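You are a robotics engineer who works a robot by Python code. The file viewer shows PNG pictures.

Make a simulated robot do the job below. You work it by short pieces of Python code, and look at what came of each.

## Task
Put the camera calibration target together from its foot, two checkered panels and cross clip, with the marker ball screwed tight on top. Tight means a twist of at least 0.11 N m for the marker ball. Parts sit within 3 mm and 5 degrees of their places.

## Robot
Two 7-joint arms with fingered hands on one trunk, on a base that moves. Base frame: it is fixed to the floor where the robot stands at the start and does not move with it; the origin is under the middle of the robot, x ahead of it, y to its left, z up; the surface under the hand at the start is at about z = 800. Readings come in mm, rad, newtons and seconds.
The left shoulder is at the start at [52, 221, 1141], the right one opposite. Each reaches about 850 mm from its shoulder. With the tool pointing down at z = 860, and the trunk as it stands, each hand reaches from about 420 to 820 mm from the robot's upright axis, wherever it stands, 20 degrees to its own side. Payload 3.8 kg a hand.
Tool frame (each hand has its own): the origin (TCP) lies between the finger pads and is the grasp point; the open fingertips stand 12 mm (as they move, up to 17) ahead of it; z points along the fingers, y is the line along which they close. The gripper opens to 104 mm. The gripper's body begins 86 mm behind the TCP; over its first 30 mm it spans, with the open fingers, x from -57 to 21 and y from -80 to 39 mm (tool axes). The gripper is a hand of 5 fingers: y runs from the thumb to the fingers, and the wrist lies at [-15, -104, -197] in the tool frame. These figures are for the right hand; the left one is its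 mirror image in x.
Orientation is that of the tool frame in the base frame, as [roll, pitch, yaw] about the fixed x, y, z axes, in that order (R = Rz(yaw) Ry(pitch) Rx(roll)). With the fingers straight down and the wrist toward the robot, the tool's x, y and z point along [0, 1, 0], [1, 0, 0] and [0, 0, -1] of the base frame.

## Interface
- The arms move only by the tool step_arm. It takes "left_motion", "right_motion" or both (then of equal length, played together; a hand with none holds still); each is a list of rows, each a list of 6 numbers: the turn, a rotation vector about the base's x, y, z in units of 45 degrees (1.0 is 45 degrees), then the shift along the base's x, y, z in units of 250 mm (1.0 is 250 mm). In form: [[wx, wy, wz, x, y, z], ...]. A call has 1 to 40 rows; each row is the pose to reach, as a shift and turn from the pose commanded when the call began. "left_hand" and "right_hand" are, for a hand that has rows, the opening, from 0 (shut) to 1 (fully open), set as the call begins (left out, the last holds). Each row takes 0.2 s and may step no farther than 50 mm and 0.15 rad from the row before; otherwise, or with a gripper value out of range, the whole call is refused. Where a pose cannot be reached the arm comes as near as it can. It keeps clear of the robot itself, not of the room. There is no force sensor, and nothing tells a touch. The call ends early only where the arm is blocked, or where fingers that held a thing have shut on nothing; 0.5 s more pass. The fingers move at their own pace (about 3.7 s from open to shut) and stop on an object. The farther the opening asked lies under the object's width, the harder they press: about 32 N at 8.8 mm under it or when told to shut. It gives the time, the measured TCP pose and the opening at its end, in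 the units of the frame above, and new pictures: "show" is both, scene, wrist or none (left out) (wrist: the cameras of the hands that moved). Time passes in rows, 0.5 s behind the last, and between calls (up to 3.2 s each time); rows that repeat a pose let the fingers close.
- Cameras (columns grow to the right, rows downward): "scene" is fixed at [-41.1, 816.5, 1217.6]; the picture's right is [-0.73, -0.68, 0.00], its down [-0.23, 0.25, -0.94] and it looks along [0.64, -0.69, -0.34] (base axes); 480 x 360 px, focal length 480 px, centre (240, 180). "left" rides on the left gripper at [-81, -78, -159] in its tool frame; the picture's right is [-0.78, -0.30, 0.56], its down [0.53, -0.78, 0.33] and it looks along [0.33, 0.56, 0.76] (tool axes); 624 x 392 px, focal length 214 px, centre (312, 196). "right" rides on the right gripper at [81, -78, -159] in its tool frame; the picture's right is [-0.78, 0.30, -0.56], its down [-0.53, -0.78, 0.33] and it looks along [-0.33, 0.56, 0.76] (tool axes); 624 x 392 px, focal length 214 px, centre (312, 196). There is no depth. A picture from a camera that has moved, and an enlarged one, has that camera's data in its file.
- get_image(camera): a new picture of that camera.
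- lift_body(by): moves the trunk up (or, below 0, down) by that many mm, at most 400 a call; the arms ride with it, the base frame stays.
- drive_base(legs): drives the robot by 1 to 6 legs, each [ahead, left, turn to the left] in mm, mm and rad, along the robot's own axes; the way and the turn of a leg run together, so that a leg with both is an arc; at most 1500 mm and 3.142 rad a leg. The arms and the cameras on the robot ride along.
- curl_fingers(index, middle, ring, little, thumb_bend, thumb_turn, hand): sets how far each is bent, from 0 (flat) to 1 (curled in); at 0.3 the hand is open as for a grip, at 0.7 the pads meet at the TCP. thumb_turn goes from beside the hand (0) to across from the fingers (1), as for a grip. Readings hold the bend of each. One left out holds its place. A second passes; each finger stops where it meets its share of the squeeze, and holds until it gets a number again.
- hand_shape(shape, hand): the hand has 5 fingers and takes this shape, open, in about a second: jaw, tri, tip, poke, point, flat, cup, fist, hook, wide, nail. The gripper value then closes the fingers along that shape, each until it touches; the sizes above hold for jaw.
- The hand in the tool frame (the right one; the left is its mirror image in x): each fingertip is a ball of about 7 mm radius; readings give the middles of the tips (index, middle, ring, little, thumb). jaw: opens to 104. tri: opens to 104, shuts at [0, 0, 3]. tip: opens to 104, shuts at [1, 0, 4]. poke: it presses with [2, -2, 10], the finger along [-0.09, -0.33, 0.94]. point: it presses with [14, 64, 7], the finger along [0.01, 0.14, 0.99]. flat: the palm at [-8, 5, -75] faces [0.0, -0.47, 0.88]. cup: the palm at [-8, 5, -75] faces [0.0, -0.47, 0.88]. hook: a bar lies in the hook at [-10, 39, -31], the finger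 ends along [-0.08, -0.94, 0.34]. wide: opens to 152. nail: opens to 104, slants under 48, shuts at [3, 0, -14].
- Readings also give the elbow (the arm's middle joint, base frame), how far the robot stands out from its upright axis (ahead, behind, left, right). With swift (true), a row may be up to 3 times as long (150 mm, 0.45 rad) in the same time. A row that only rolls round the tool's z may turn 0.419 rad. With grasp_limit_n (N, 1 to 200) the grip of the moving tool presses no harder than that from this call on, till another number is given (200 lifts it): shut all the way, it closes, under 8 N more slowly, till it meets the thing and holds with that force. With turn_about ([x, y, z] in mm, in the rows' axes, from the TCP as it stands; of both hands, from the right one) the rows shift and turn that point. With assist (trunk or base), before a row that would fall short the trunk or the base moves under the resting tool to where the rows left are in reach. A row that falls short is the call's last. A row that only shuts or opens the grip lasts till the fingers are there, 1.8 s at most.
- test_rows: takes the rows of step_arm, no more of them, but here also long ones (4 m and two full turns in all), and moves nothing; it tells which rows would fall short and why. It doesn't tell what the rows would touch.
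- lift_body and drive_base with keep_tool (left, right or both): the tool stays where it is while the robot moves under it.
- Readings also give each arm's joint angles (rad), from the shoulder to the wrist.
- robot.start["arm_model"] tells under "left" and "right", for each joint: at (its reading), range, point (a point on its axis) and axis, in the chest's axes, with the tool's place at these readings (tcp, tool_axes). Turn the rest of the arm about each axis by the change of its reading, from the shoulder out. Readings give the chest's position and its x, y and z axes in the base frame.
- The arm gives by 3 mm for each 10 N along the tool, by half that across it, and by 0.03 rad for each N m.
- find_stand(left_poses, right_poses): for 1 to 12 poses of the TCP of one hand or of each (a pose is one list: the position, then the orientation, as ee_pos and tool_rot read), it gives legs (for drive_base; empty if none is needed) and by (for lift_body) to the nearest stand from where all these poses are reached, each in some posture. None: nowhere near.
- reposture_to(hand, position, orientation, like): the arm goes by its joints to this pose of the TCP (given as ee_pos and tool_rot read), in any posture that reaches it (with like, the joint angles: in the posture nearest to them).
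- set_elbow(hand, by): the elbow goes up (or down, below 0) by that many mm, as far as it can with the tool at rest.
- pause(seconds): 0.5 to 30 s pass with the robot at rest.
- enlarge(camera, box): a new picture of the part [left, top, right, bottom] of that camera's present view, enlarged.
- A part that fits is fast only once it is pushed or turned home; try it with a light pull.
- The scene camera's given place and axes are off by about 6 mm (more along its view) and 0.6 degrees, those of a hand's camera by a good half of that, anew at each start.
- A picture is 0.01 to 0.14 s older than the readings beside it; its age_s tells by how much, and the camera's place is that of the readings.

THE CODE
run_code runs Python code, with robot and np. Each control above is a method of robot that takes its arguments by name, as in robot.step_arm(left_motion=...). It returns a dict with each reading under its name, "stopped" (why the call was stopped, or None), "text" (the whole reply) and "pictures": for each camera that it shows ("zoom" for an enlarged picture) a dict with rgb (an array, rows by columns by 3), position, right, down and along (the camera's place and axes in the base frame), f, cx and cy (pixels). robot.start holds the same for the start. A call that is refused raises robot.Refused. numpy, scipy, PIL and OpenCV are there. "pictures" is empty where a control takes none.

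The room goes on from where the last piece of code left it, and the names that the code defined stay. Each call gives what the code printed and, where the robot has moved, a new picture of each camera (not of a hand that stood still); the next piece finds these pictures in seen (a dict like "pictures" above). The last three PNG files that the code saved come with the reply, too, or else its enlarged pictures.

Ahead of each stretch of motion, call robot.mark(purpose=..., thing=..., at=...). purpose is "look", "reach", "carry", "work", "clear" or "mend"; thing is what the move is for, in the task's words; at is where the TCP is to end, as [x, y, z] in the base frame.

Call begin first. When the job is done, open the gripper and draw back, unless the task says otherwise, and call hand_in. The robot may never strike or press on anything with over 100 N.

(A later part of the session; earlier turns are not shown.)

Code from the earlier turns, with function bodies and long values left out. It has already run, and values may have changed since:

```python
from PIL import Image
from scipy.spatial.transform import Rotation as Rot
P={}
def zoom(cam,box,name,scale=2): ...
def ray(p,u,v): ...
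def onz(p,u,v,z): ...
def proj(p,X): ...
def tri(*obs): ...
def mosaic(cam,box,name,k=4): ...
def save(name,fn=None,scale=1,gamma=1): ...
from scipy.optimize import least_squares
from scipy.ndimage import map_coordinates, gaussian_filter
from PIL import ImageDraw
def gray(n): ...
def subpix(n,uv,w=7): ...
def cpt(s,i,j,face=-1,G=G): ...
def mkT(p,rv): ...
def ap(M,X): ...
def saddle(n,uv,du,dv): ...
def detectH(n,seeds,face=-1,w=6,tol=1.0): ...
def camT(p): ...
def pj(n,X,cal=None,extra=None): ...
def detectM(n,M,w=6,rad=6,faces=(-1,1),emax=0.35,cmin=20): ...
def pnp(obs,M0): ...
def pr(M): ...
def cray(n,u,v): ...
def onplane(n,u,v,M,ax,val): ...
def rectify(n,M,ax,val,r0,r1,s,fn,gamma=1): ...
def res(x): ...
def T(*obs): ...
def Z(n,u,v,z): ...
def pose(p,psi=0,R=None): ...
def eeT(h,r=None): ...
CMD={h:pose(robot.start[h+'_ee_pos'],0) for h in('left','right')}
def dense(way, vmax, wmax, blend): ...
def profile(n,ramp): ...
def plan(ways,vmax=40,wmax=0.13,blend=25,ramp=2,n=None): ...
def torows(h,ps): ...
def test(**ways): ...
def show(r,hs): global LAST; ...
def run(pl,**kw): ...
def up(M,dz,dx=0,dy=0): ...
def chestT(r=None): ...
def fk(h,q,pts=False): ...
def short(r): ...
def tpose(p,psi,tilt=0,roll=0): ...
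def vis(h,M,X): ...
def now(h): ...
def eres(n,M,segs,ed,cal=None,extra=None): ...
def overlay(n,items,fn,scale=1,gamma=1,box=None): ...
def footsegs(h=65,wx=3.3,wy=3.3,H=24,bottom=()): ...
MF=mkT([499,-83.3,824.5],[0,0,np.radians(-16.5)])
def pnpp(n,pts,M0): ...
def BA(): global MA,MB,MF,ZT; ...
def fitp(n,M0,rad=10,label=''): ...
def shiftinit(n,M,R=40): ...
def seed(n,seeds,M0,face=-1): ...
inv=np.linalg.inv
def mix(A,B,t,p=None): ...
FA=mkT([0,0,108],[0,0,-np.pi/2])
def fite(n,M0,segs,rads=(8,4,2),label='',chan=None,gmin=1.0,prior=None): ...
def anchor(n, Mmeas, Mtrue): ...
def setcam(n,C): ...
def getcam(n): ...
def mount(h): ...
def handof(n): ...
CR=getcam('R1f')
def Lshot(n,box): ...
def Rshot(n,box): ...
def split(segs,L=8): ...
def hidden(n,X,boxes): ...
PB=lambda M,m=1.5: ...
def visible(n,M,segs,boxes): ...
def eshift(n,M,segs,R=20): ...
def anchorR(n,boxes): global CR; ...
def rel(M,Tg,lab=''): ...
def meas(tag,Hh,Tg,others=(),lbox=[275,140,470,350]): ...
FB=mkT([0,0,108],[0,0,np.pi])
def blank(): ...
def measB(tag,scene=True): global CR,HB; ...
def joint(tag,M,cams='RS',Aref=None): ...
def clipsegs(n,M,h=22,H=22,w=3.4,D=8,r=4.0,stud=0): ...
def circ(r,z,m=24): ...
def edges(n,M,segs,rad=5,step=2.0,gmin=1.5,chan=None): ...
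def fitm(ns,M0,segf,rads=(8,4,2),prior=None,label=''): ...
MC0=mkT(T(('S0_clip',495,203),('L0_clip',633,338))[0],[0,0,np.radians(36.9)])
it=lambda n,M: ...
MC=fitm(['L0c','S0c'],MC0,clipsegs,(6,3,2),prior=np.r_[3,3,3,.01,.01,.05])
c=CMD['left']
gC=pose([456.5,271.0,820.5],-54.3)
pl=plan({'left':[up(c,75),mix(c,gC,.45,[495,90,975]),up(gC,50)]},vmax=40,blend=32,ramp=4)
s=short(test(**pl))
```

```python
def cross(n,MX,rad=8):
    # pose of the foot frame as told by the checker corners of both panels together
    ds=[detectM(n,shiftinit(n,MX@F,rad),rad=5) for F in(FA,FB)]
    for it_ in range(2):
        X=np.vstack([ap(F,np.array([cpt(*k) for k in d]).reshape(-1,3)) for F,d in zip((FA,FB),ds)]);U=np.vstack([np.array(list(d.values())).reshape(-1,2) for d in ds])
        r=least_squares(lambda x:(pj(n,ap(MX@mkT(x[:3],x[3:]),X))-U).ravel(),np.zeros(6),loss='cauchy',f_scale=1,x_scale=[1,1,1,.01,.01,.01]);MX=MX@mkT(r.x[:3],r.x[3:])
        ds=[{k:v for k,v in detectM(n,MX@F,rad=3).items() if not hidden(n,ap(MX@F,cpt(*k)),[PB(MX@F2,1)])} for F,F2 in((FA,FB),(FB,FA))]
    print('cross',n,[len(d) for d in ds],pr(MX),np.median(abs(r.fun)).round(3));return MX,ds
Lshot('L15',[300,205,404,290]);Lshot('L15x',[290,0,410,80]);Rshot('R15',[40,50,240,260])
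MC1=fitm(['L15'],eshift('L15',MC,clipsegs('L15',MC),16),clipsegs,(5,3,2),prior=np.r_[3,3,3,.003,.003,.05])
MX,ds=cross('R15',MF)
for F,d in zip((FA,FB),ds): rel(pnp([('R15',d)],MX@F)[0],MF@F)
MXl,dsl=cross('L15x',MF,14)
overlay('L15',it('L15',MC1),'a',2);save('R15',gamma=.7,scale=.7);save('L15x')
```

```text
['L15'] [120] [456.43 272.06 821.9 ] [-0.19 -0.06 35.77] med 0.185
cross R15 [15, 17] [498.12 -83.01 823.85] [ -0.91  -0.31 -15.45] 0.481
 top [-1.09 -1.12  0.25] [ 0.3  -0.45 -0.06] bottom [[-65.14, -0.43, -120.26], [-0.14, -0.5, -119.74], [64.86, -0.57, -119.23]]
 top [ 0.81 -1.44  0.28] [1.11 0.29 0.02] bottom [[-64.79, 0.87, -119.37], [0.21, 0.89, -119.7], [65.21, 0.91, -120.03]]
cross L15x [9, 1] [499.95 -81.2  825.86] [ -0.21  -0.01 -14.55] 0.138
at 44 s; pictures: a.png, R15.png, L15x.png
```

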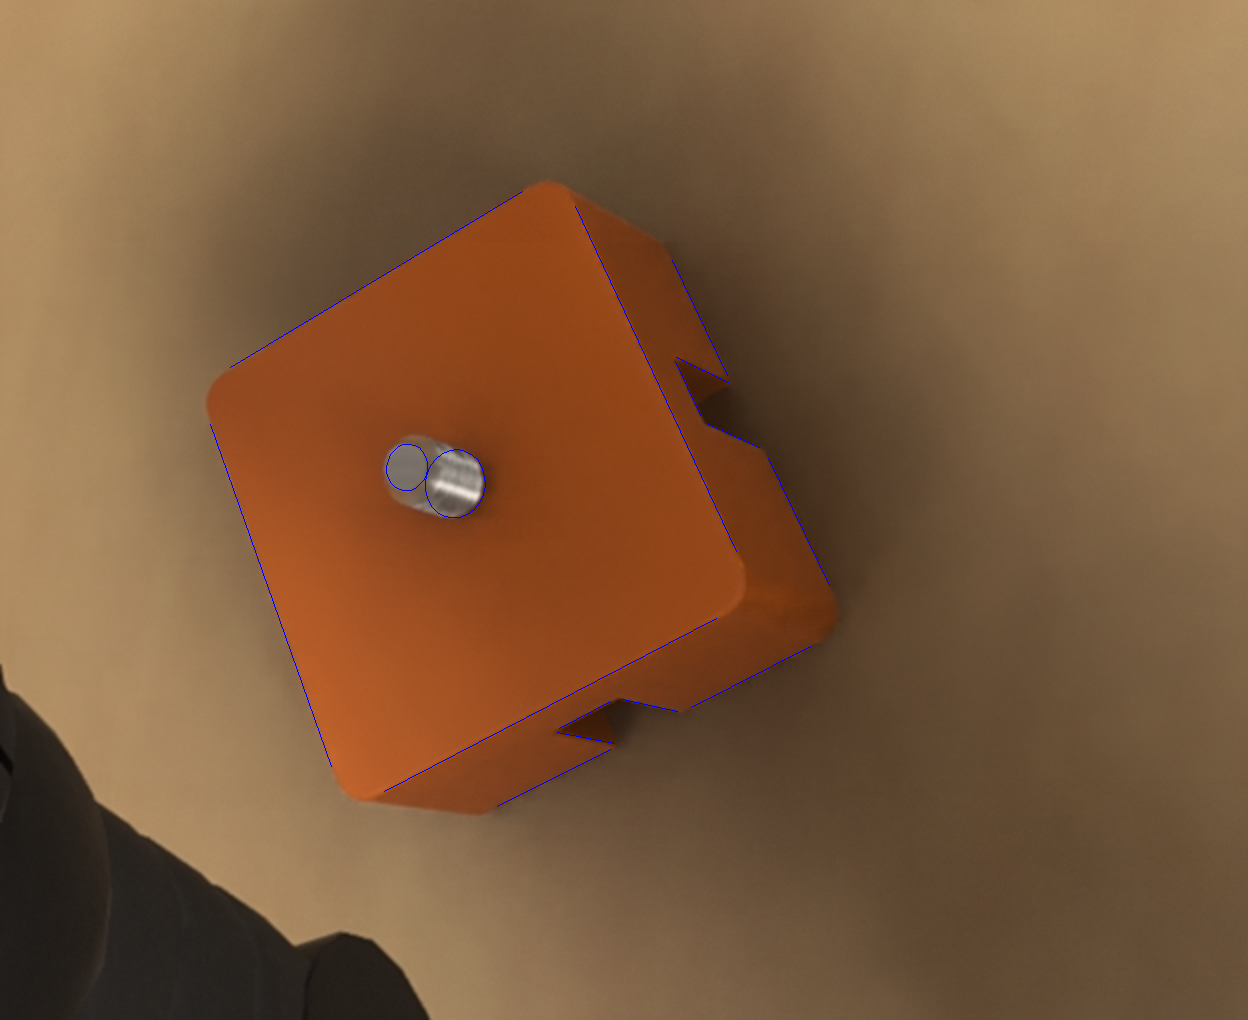

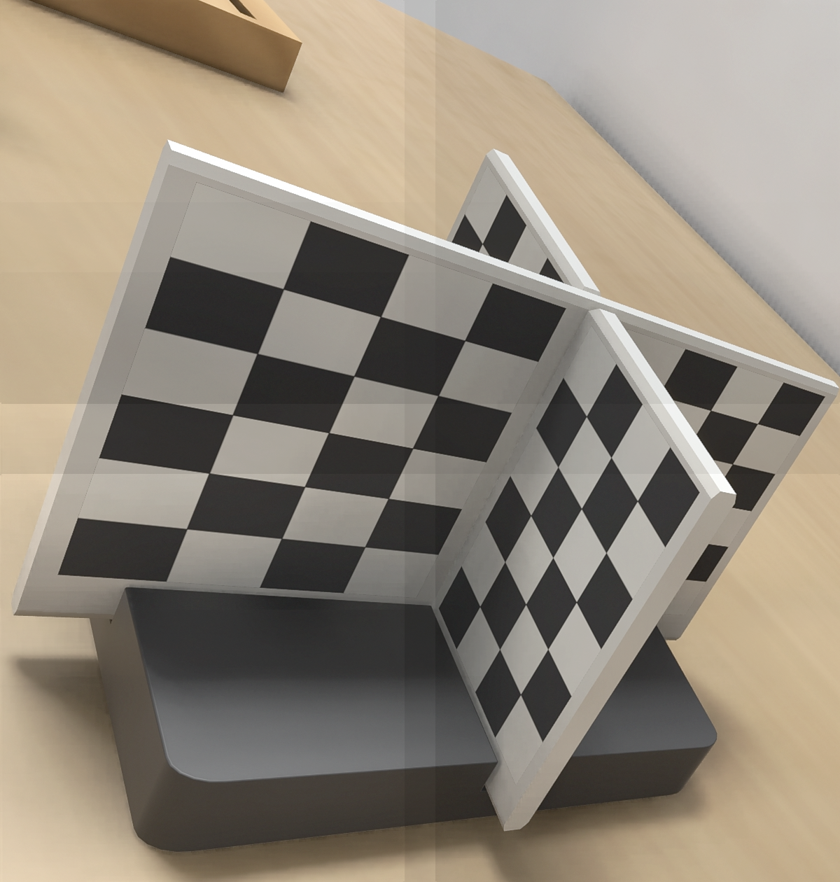

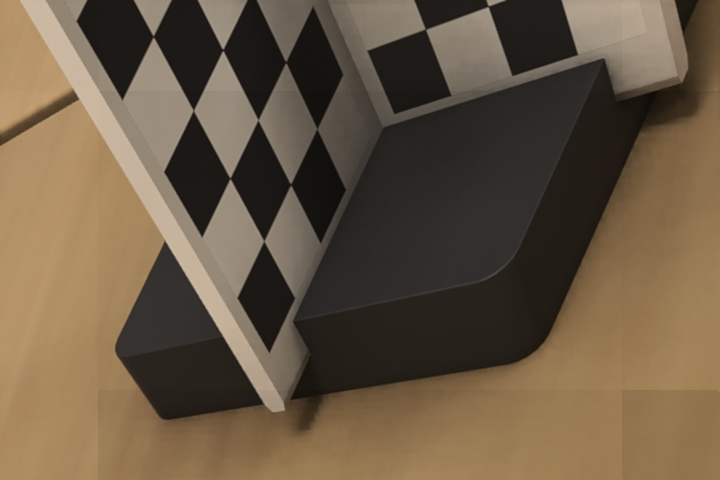

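```python
gC=pose([456.2,271.8,819.7],-54.25)
robot.mark(purpose='reach',thing='cross clip',at=gC[:3,3].round(1).tolist())
r=run(plan({'left':[gC]},vmax=14),left_hand=0.5);print(r['left_fingertips'])
Lshot('L16',[285,185,404,295]);mosaic('scene',[205,215,285,275],'S16',6)
MC2=fitm(['L16'],eshift('L16',MC1,clipsegs('L16',MC1),16),clipsegs,(5,3,2),prior=np.r_[3,3,3,.003,.003,.05]);print('in hand',pr(inv(CMD['left'])@MC2))
def tips(n,E,tp,fn,scale,items=(),gamma=.7):
    overlay(n,items,fn,scale,gamma);im=Image.open(fn+'.png');dr=ImageDraw.Draw(im);C=getcam(n)
    for t in tp:
        X=ap(E,t);d=X-C[:3,3];d/=np.linalg.norm(d);a=np.cross(d,[0,0,1]);a/=np.linalg.norm(a);b=np.cross(d,a)
        uv=pj(n,[X+7*(a*np.cos(x)+b*np.sin(x)) for x in np.linspace(0,2*np.pi,30)])*scale
        dr.line([tuple(u) for u in uv],fill='lime')
    im.save(fn+'.png')
tp=[r['left_fingertips'][i] for i in(0,1,4)]
tips('L16',CMD['left'],tp,'a',1.7,it('L16',MC2));tips('S16',MC@inv(MC2)@CMD['left'],tp,'b',2.5,it('S16',MC))
```

```text
rows 6 t 45.1 stopped None
left [454.8 272.1 820.9] [-179.91    0.06   35.52] err [-1.4  0.3  1.2] [ 0.04  0.1  -0.23] w 51.3 
  q [0.935, 1.388, -1.08, 1.932, 1.696, -0.785, -0.593] elbow [118.2, 505.6, 1092.5]
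[[-8.9, 32.5, 3.7], [9.0, 33.9, 4.1], [25.6, -6.4, -54.5], [37.1, -8.0, -61.0], [0.8, -34.1, 3.7]]
 ['L16'] [115] [457.53 271.91 821.19] [-0.23 -0.2  35.9 ] med 0.256
in hand [ 1.14  0.69 -1.49] [179.77   0.2   -0.15]
at 45 s; pictures: scene, left, a.png, b.png
```

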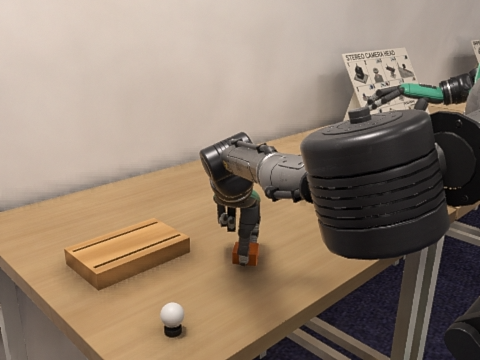

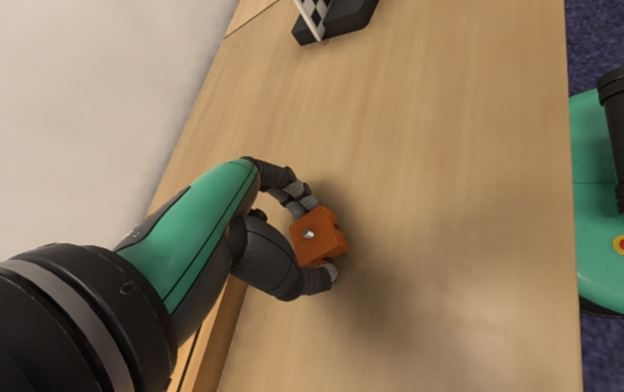

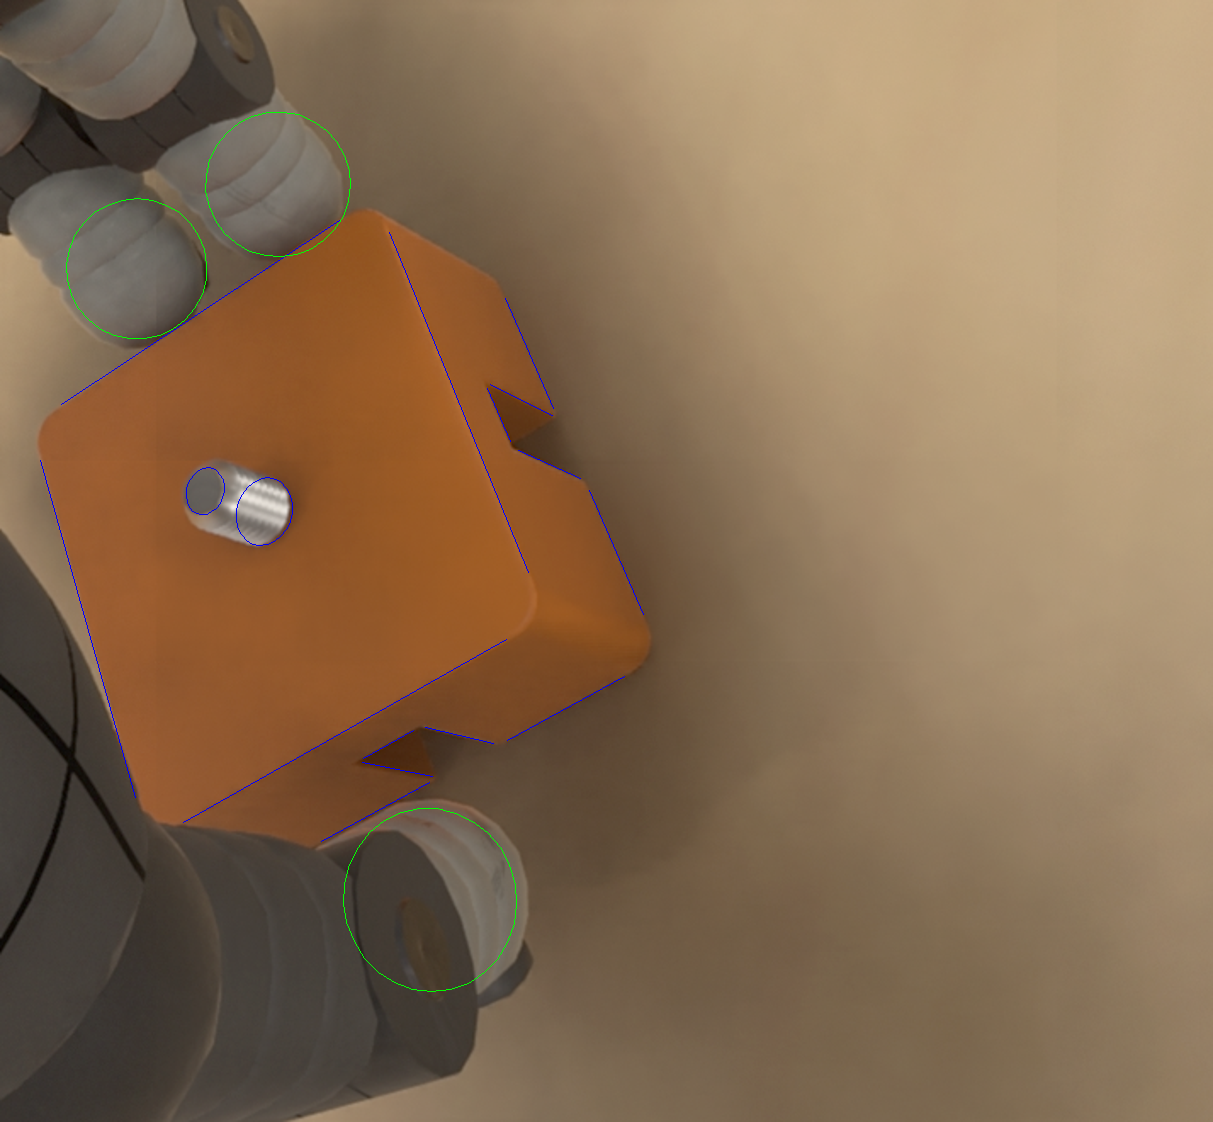

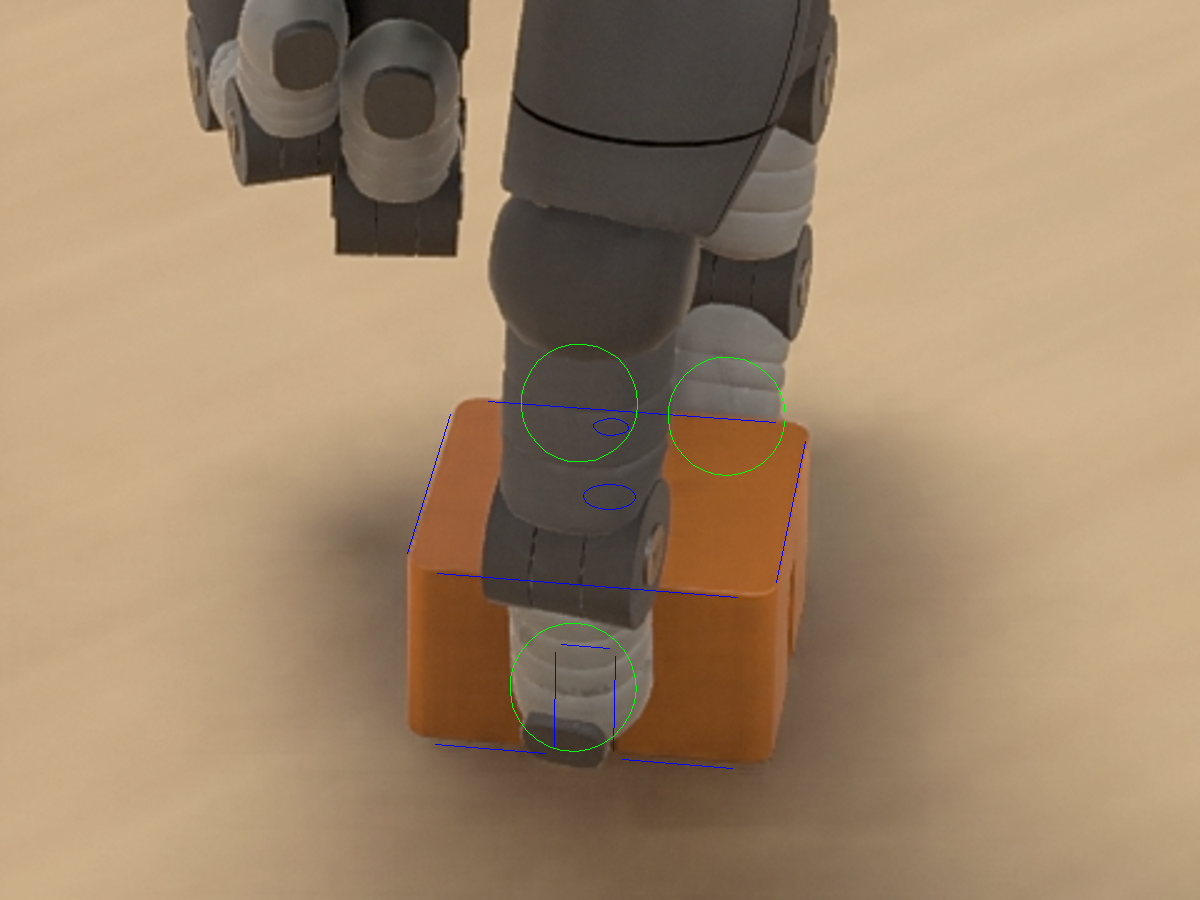

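```python
r=run({'left':[CMD['left']]},left_hand=0.0,grasp_limit_n=20);print(r['left_fingertips'])
Lshot('L17',[285,185,389,295])
def csegL(n,M):
    # clip edges that the fingers do not hide
    H_=inv(handof(n))@M;out=[]
    for a,b in split(clipsegs(n,M),5):
        m=ap(H_,(a+b)/2)
        if m[1]<-15 and m[0]>-13 and (a+b)[2]<-1: continue
        if m[1]<-8 and m[0]>8: continue
        out.append((a,b))
    return out
MC3=fitm(['L17'],eshift('L17',MC2,csegL('L17',MC2),16),csegL,(8,5,3,2));HC=inv(CMD['left'])@MC3;print('in hand',pr(HC))
blank();overlay('L17',it('L17',MC3),'b',1.7)
```

```text
rows 1 t 46.6 stopped None
left [455.  271.8 821.4] [-179.91   -0.06   35.52] err [-1.2  0.   1.7] [ 0.11  0.01 -0.23] w 36.1 
  q [0.935, 1.388, -1.08, 1.932, 1.696, -0.785, -0.593] elbow [118.2, 505.6, 1092.5]
[[-7.7, 25.2, 4.3], [9.3, 25.0, 3.6], [24.7, -7.9, -60.5], [34.7, -7.8, -65.6], [0.2, -25.4, 3.3]]
 ['L17'] [68] [457.16 273.05 820.58] [-0.09 -0.37 36.17] med 0.122
in hand [ 1.5  -0.45 -0.88] [179.91   0.37  -0.42]
at 47 s; pictures: scene, left, a.png, b.png
```

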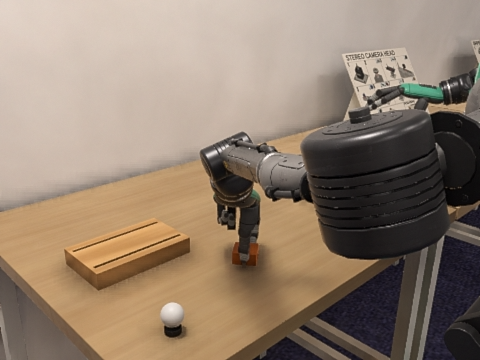

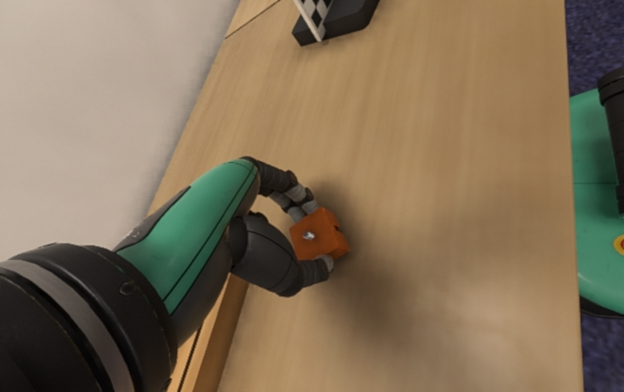

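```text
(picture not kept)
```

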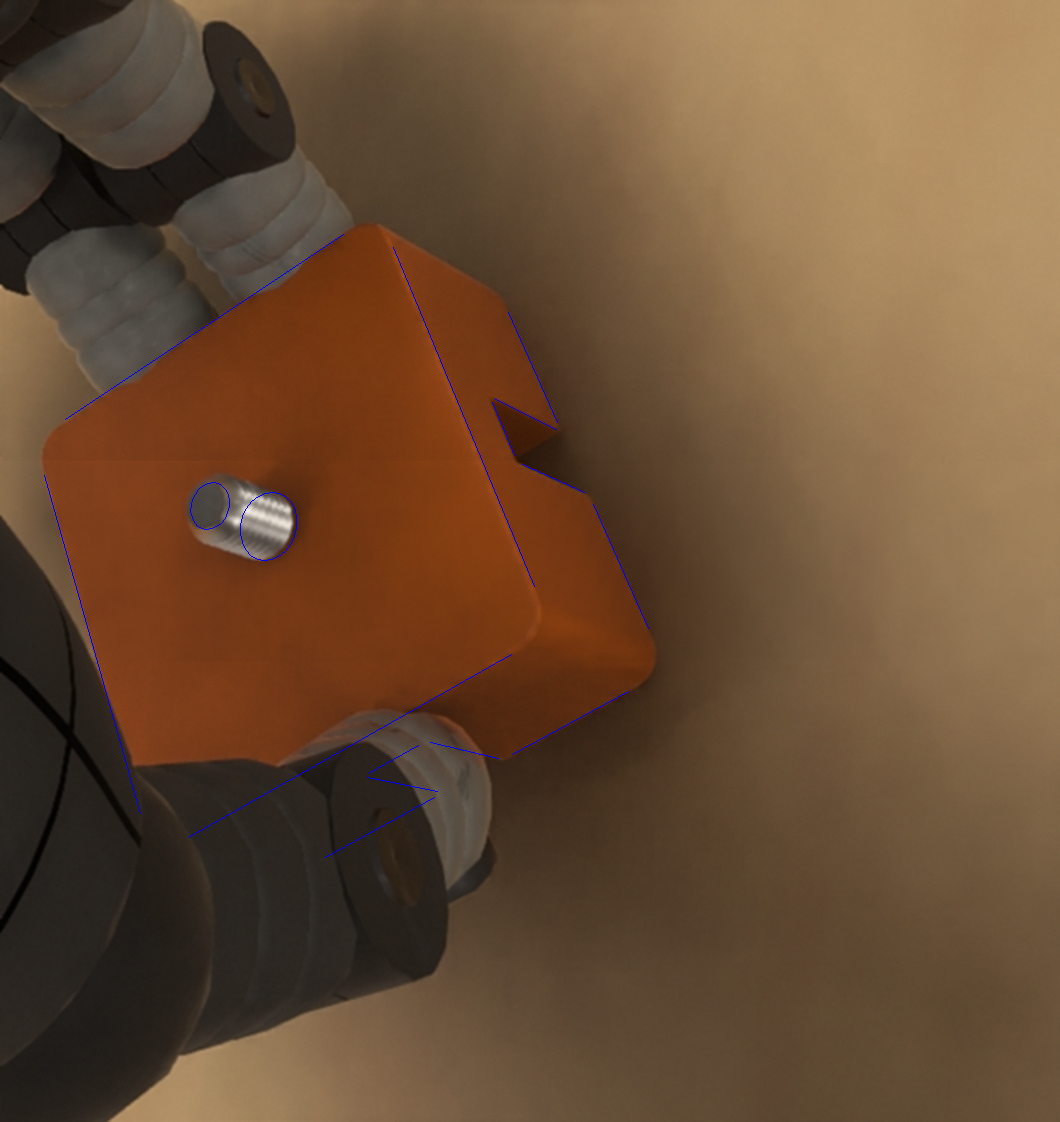

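```python
FC=mkT([-1.0,0.8,116],[0,0,np.pi/2])
tC=MF@FC@inv(HC);print(pr(tC))
c=CMD['left']
pl=plan({'left':[up(c,55),mix(c,tC,.6,[482,70,982]),up(tC,42,-2,12),up(tC,20)]},vmax=34,blend=28,ramp=4)
print(np.array([p[:3,3] for p in pl['left']]).round().tolist())
s=short(test(**pl));print(s)
if not s:
    robot.mark(purpose='carry',thing='cross clip',at=tC[:3,3].round(1).tolist())
    r=run(pl);print(r['left_fingertips'])
```

```text
[497.19 -83.75 939.36] [-179.91    0.38   74.66]
[[456.0, 272.0, 824.0], [456.0, 272.0, 837.0], [456.0, 271.0, 858.0], [458.0, 255.0, 882.0], [462.0, 226.0, 899.0], [466.0, 196.0, 915.0], [470.0, 167.0, 931.0], [473.0, 137.0, 946.0], [477.0, 107.0, 962.0], [481.0, 77.0, 977.0], [484.0, 43.0, 982.0], [488.0, 10.0, 982.0], [491.0, -24.0, 982.0], [494.0, -54.0, 981.0], [496.0, -73.0, 972.0], [497.0, -81.0, 963.0], [497.0, -84.0, 959.0]]
[]
rows 17 t 50.5 stopped None
left [495.5 -82.1 961.3] [-179.97    0.46   74.71] err [-1.69  1.65  1.94] [-0.1  -0.03  0.06] w 34.8 
  q [1.468, 0.278, -1.279, 1.794, 0.789, -1.557, 1.114] elbow [333.1, 274.1, 1077.0]
[[-7.7, 25.2, 4.3], [9.3, 25.0, 3.6], [25.7, -4.4, -65.9], [37.6, -5.7, -69.9], [0.2, -25.4, 3.3]]
at 51 s; pictures: scene, left
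```

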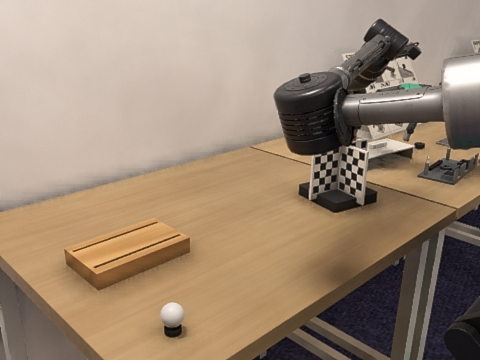

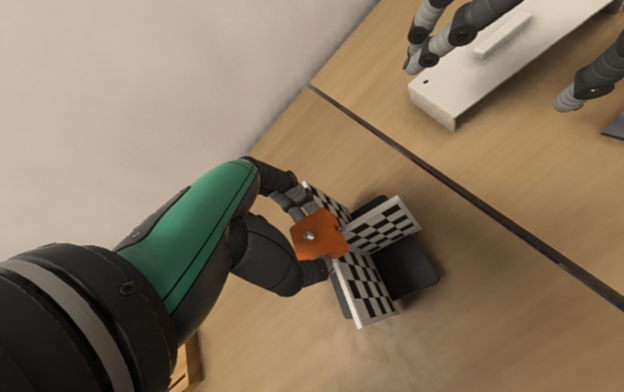

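```python
def both(n,MX,rad=10):
    MX,ds=cross(n,MX,rad);out=[]
    for F,d in zip((FA,FB),ds):
        if len(d)<6: out.append(None);continue
        M,e=pnp([(n,d)],MX@F);d={k:v for k,v in d.items() if np.linalg.norm(pj(n,ap(M,cpt(*k)))-v)<0.6};M,e=pnp([(n,d)],M);out.append(M)
    return out
def topframe(A,B):
    # frame at the crossing of the top edges, axes as the foot's
    x=-B[:3,0];y=-A[:3,0];z=np.cross(x,y);R=np.c_[x,y,z];U,_,V=np.linalg.svd(R);R=U@V
    p=np.linalg.solve(np.array([A[:3,1],B[:3,1],R[:,2]]),[A[:3,1]@A[:3,3],B[:3,1]@B[:3,3],R[:,2]@(A[:3,3]+B[:3,3])/2])
    return pose(p,R=R)
def baseframe(A,B):
    return topframe(A@mkT([0,0,-114],[0,0,0]),B@mkT([0,0,-114],[0,0,0]))@mkT([0,0,6],[0,0,0])
def Rcross(n,box=[40,40,250,260]):
    global CR
    Rshot(n,box);A,B=both(n,MF);Fm=baseframe(A,B);print('foot seen at',pr(Fm));anchor(n,Fm,MF);CR=getcam(n)
    D=MF@inv(Fm);A,B=D@A,D@B;rel(A,MF@FA,'A');rel(B,MF@FB,'B');X=topframe(A,B);print('crossing in foot frame',pr(inv(MF)@X));return A,B,X
A1,B1,X1=Rcross('R18')
Lshot('L18',[270,150,470,370])
MC4=fitm(['L18'],eshift('L18',CMD['left']@HC,csegL('L18',CMD['left']@HC),16),csegL,(8,5,3,2));print('in hand',pr(inv(CMD['left'])@MC4))
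Al,d=fitp('L18',shiftinit('L18',A1,14))
blank();overlay('L18',it('L18',MC4),'b',1,.7);overlay('R18',it('R18',MC4),'c',2,.8,box=[560,80,1100,560])
```

```text
cross R18 [15, 17] [498.16 -82.68 823.94] [ -0.69  -0.32 -15.36] 0.448
foot seen at [497.21 -83.58 824.48] [ -0.47  -0.29 -14.93]
A top [-0.92  0.01 -0.03] [-0.    0.   -0.04] bottom [[-65.92, 0.05, -120.03], [-0.92, 0.0, -120.03], [64.08, -0.05, -120.03]]
B top [-0.31 -1.27  0.02] [0.64 0.   0.04] bottom [[-65.31, 0.02, -119.97], [-0.31, 0.07, -119.97], [64.69, 0.12, -119.97]]
crossing in foot frame [  0.01   1.27 108.  ] [-0.  0. -0.]
 ['L18'] [63] [497.01 -82.18 960.24] [ 0.6   0.11 74.85] med 0.163
in hand [ 1.46 -0.59 -0.89] [-179.49    0.27   -0.19]
 L18 15 [499.54 -83.09 932.02] [  -0.11    0.01 -104.85] 0.039
at 51 s; pictures: a.png, b.png, c.png
```

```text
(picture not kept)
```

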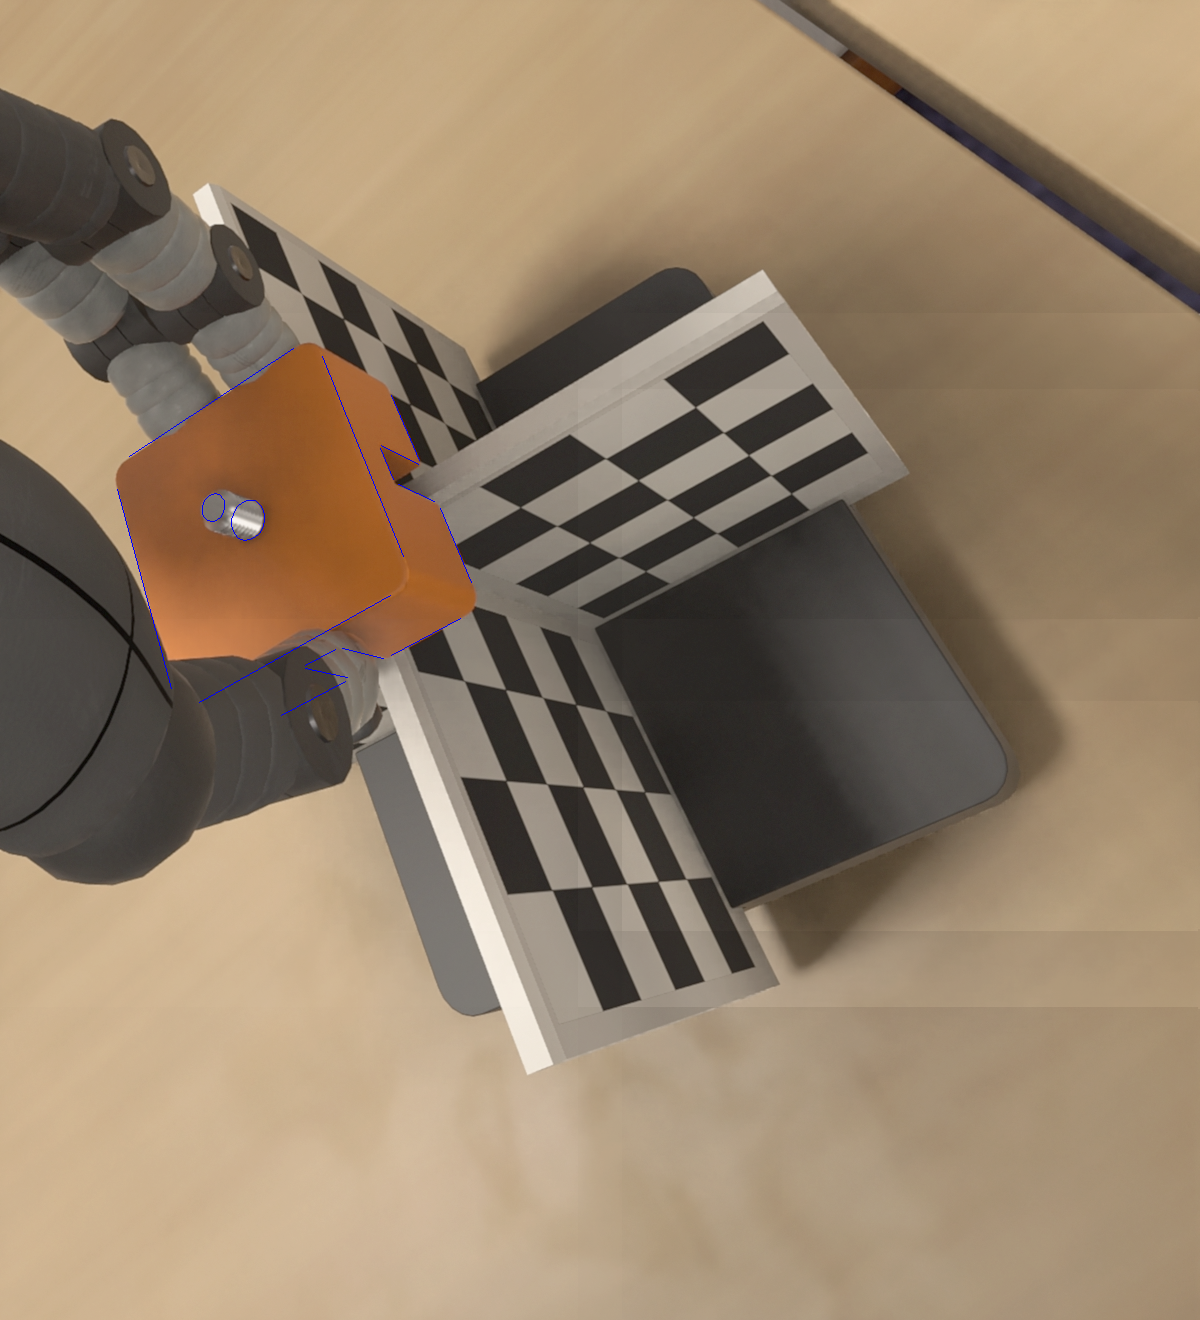

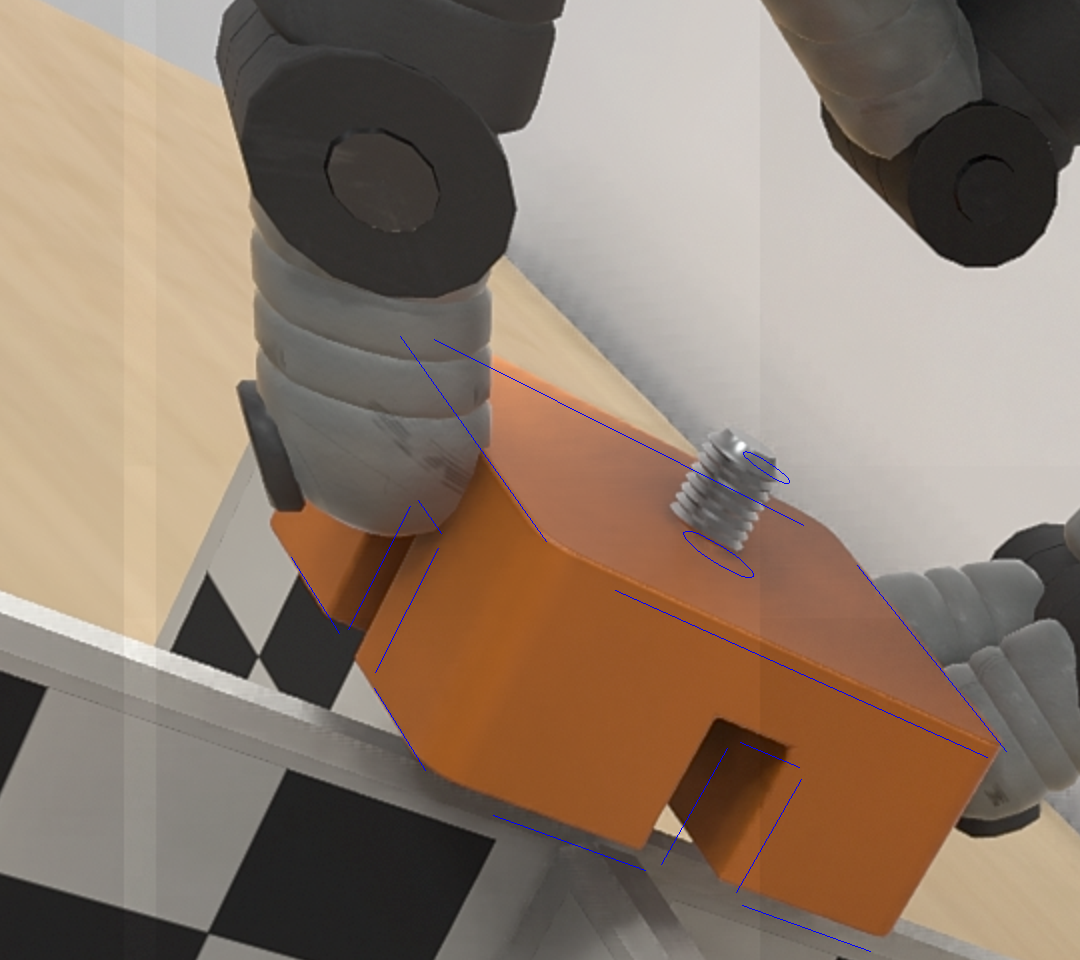

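```python
def anchorAB(n,A,B,rad=14):
    Al,d=fitp(n,shiftinit(n,A,rad));anchor(n,Al,A)
    ds=[{k:v for k,v in detectM(n,M,rad=3).items() if not hidden(n,ap(M,cpt(*k)),[PB(O,1)])} for M,O in((A,B),(B,A))]
    X=np.vstack([ap(M,np.array([cpt(*k) for k in d]).reshape(-1,3)) for M,d in zip((A,B),ds)]);U=np.vstack([np.array(list(d.values())).reshape(-1,2) for d in ds])
    X=ap(inv(MF),X)
    r=least_squares(lambda x:(pj(n,ap(MF@mkT(x[:3],x[3:]),X))-U).ravel(),np.zeros(6),loss='cauchy',f_scale=.5,x_scale=[1,1,1,.01,.01,.01])
    anchor(n,MF@mkT(r.x[:3],r.x[3:]),MF);print('anchored',n,[len(d) for d in ds],np.median(abs(r.fun)).round(3))
anchorAB('L18',A1,B1);E=handof('L18');print('true hand',pr(E),'cmd',pr(CMD['left']))
HC=inv(CMD['left'])@MC4
def cseg(n,M):
    if n[0]=='L': return csegL(n,M)
    out=[]
    for a,b in split(clipsegs(n,M),5):
        m=ap(HC,(a+b)/2)
        if m[1]<-12 and m[0]>-10 and (a+b)[2]/2>-14: continue
        out.append((a,b))
    return out
XC=X1@mkT([0,0,8],[0,0,np.pi/2])
print('L only',pr(inv(XC)@E@HC))
M=fitm(['R18'],eshift('R18',E@HC,cseg('R18',E@HC),8),cseg,(5,3,2));print('R only',pr(inv(XC)@M))
MC5=fitm(['L18','R18'],E@HC,cseg,(6,4,3,2));print('joint',pr(inv(XC)@MC5))
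blank();overlay('R18',it('R18',MC5),'c',2,.8,box=[560,80,1100,560])
```

```text
L18 15 [499.54 -83.09 932.02] [  -0.11    0.01 -104.85] 0.039
anchored L18 [15, 22] 0.045
true hand [495.72 -82.99 959.57] [179.98   0.37  74.56] cmd [497.19 -83.75 959.36] [-179.91    0.38   74.66]
L only [-0.15  2.76 20.22] [ 0.49  0.1  -0.33]
 ['R18'] [84] [497.5  -78.92 960.41] [ 0.25  0.02 74.95] med 0.28
R only [ 2.77  1.51 20.18] [ 0.25  0.02 -0.13]
 ['L18', 'R18'] [59, 67] [495.04 -81.67 961.38] [ 0.52  0.13 74.57] med 0.295
joint [-0.52  3.18 21.15] [ 0.52  0.13 -0.51]
at 51 s; pictures: a.png, c.png
```

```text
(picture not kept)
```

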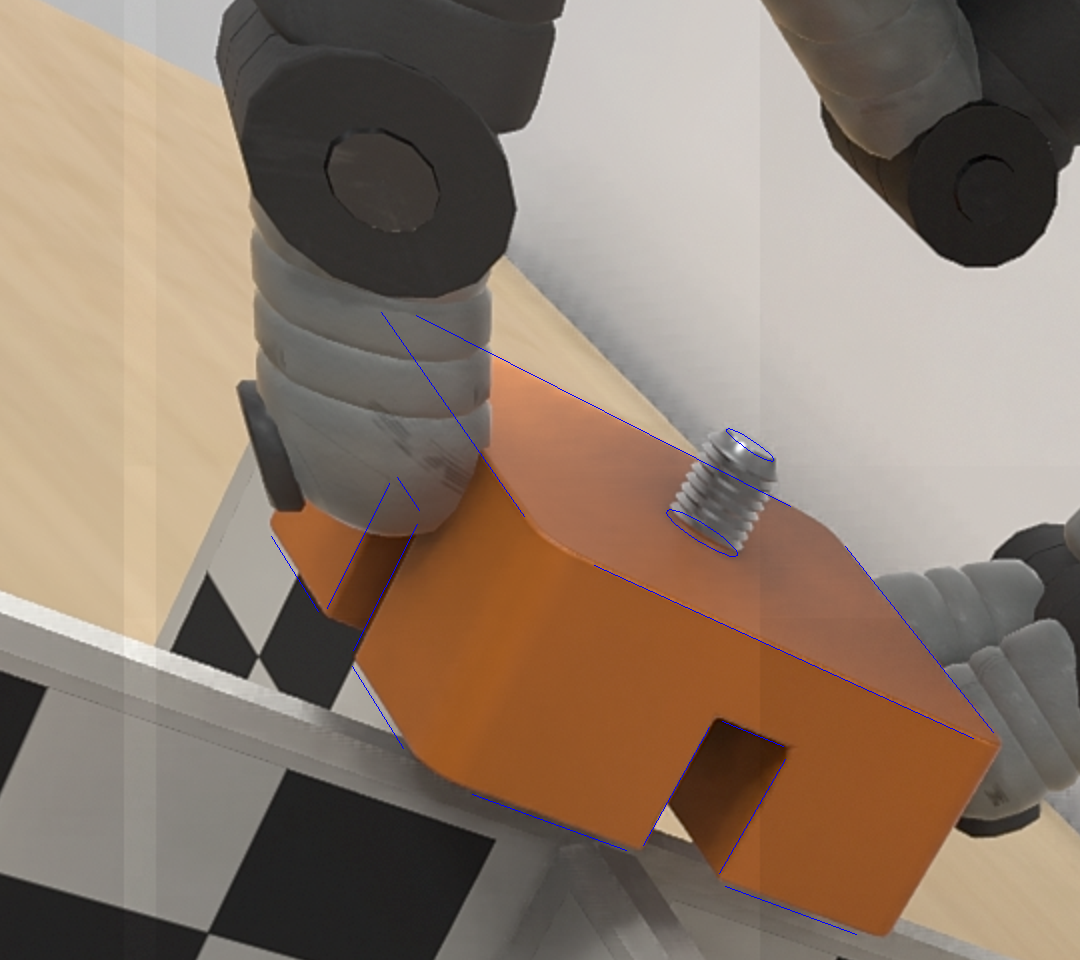

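```python
clipsegs.__defaults__=(20.9,21.7,3.4,7.7,4.0,0)
tC=XC@inv(MC5)@CMD['left']
r=run({'left':[up(tC,18.5),up(tC,16.2)]})
def measC(tag):
    global A1,B1,X1,XC,HC
    A1,B1,X1=Rcross('R'+tag);XC=X1@mkT([0,0,8],[0,0,np.pi/2])
    Lshot('L'+tag,[270,130,480,385]);anchorAB('L'+tag,A1,B1);E=handof('L'+tag);print('true hand',pr(E),'cmd',pr(CMD['left']))
    M=fitm(['L'+tag,'R'+tag],E@HC,cseg,(10,6,4,3,2));print('clip rel',pr(inv(XC)@M),'bottom',ap(inv(XC)@M,[0,0,-22]));HC=inv(E)@M;print('in hand',pr(HC))
    blank();overlay('L'+tag,it('L'+tag,M),'b',1,.8,box=[50,350,750,950]);overlay('R'+tag,it('R'+tag,M),'c',2,.8,box=[540,120,1080,600]);return M
MC6=measC('19')
```

```text
rows 2 t 51.2 stopped None
left [500.1 -83.6 954.9] [179.79   0.17  75.06] err [-0.33  0.45  0.47] [ 0.13  0.2  -0.11] w 34.8 
  q [1.466, 0.269, -1.288, 1.78, 0.773, -1.553, 1.119] elbow [334.3, 271.4, 1075.2]
cross R19 [15, 17] [498.71 -82.43 823.67] [ -0.45  -0.01 -15.45] 0.466
foot seen at [497.78 -83.17 824.32] [ -0.01  -0.01 -14.93]
A top [-0.94  0.01 -0.02] [-0.    0.   -0.04] bottom [[-65.94, 0.05, -120.02], [-0.94, 0.0, -120.02], [64.06, -0.05, -120.02]]
B top [-0.3  -1.29  0.02] [0.65 0.   0.04] bottom [[-65.3, 0.02, -119.98], [-0.3, 0.07, -119.98], [64.7, 0.11, -119.98]]
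crossing in foot frame [  0.01   1.28 108.  ] [-0.  0.  0.]
 L19 15 [499.79 -82.34 931.75] [   0.17   -0.27 -104.81] 0.047
anchored L19 [15, 22] 0.052
true hand [498.82 -84.13 954.84] [179.74  -0.03  75.05] cmd [500.43 -84.05 954.43] [179.57   0.24  75.17]
 ['L19', 'R19'] [60, 82] [497.94 -82.97 956.8 ] [ 0.19 -0.25 75.15] med 0.21
clip rel [-1.05  0.04 16.58] [ 0.19 -0.25  0.07] bottom [-0.951  0.116 -5.423]
in hand [ 0.9  -1.14 -1.96] [-179.55    0.23   -0.1 ]
at 51 s; pictures: scene, left, a.png, b.png, c.png
```

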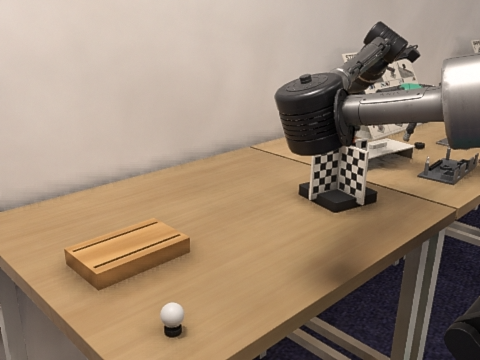

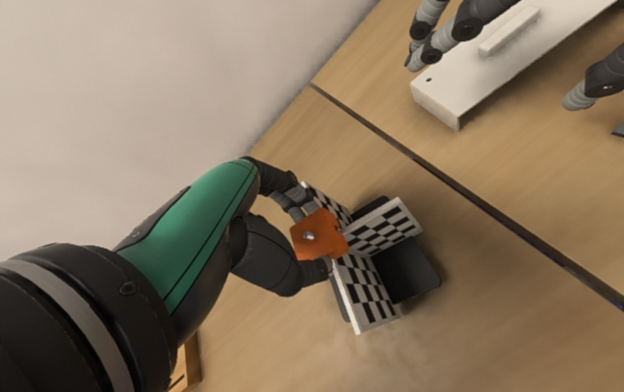

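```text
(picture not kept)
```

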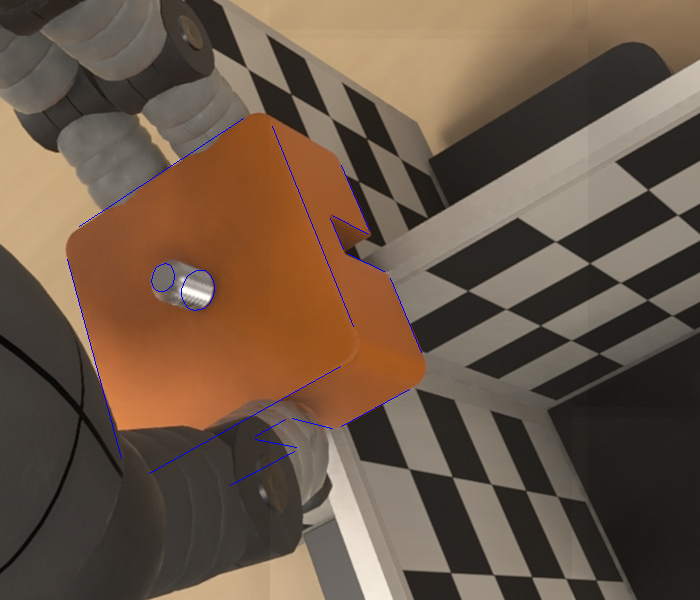

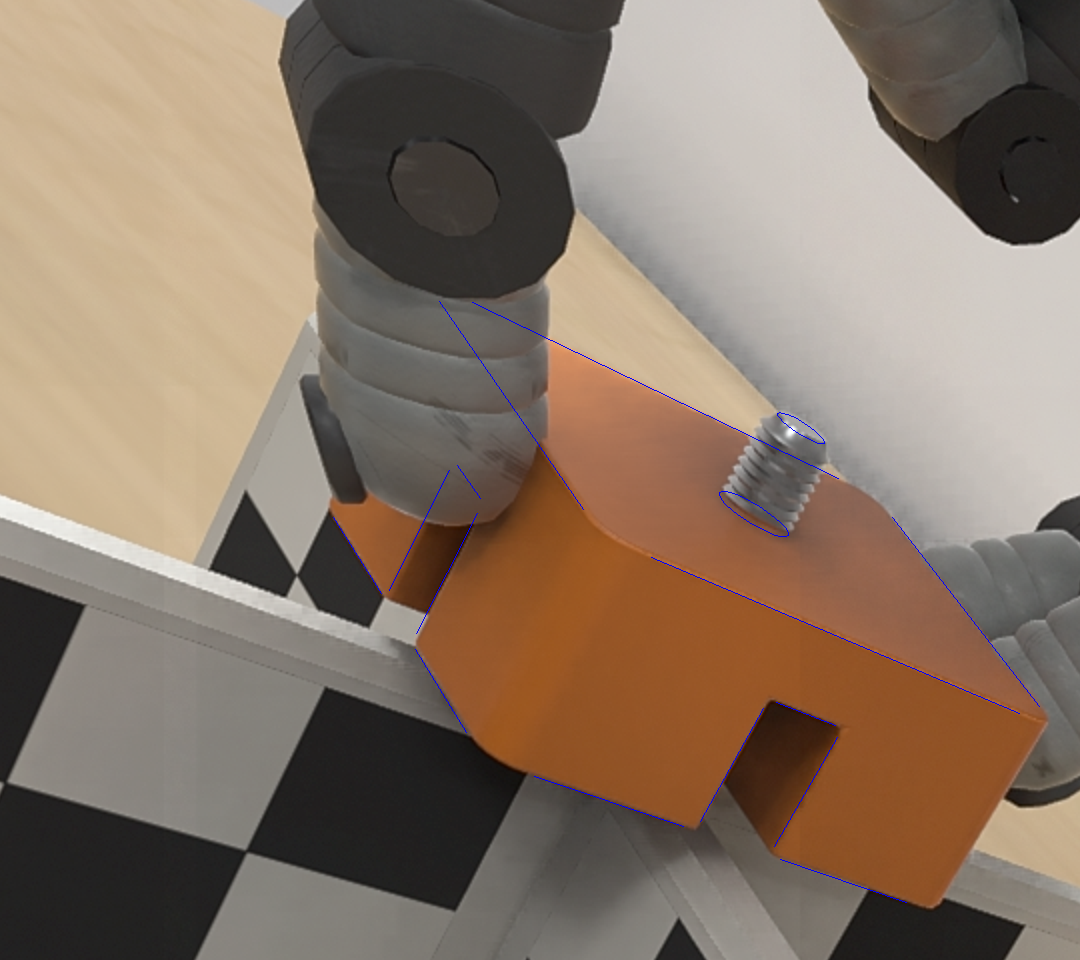

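```python
d=XC[:3,:3]@np.array([0.7,-0.1,0]);tC=up(CMD['left'],-16.6,d[0],d[1])
robot.mark(purpose='carry',thing='cross clip',at=up(tC,5)[:3,3].round(1).tolist())
r=run({'left':[up(tC,z) for z in(15.5,14,12.5,11,9,7,5)]})
MC7=measC('20')
```

```text
rows 7 t 53.0 stopped None
left [500.6 -82.4 945. ] [179.74   0.17  75.06] err [-0.1   1.    2.17] [ 0.11  0.14 -0.11] w 34.8 
  q [1.447, 0.272, -1.302, 1.778, 0.752, -1.536, 1.122] elbow [333.4, 271.5, 1069.9]
cross R20 [15, 17] [498.63 -82.76 824.04] [ -0.12  -0.02 -14.99] 0.322
foot seen at [497.95 -83.31 824.24] [  0.01  -0.   -14.89]
A top [-0.73  0.52 -0.02] [-0.26  0.   -0.02] bottom [[-65.73, -0.0, -120.02], [-0.73, -0.03, -120.02], [64.27, -0.05, -120.02]]
B top [-0.35 -0.88  0.01] [0.44 0.   0.02] bottom [[-65.35, 0.02, -119.98], [-0.35, 0.05, -119.98], [64.65, 0.07, -119.98]]
crossing in foot frame [  0.52   0.88 108.  ] [0. 0. 0.]
 L20 15 [499.51 -82.16 931.32] [  -0.1    -0.28 -104.78] 0.038
anchored L20 [15, 19] 0.04
true hand [499.79 -83.93 943.69] [179.72  -0.04  75.02] cmd [500.7  -83.4  942.83] [179.57   0.24  75.17]
 ['L20', 'R20'] [58, 72] [498.96 -82.71 945.57] [ 0.23 -0.31 75.05] med 0.254
clip rel [-0.14 -0.37  5.34] [ 0.23 -0.31 -0.03] bottom [ -0.015  -0.285 -16.659]
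in hand [ 0.97 -1.11 -1.89] [-179.49    0.28   -0.03]
at 53 s; pictures: scene, left, a.png, b.png, c.png
```

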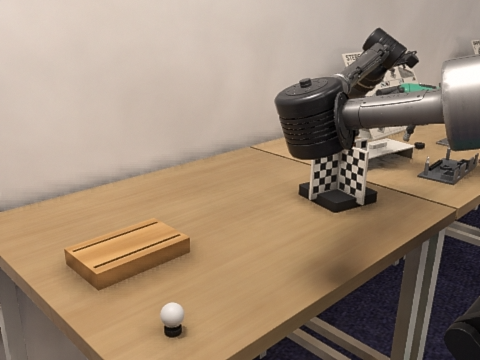

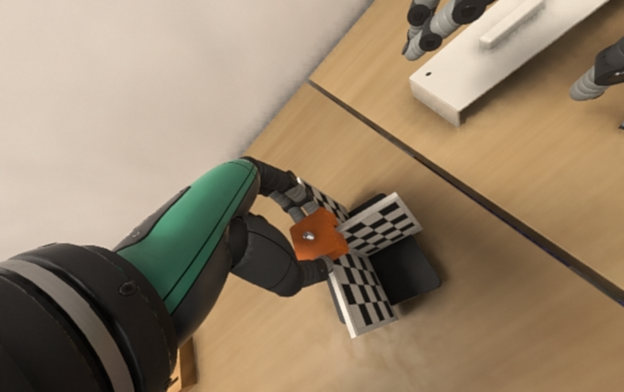

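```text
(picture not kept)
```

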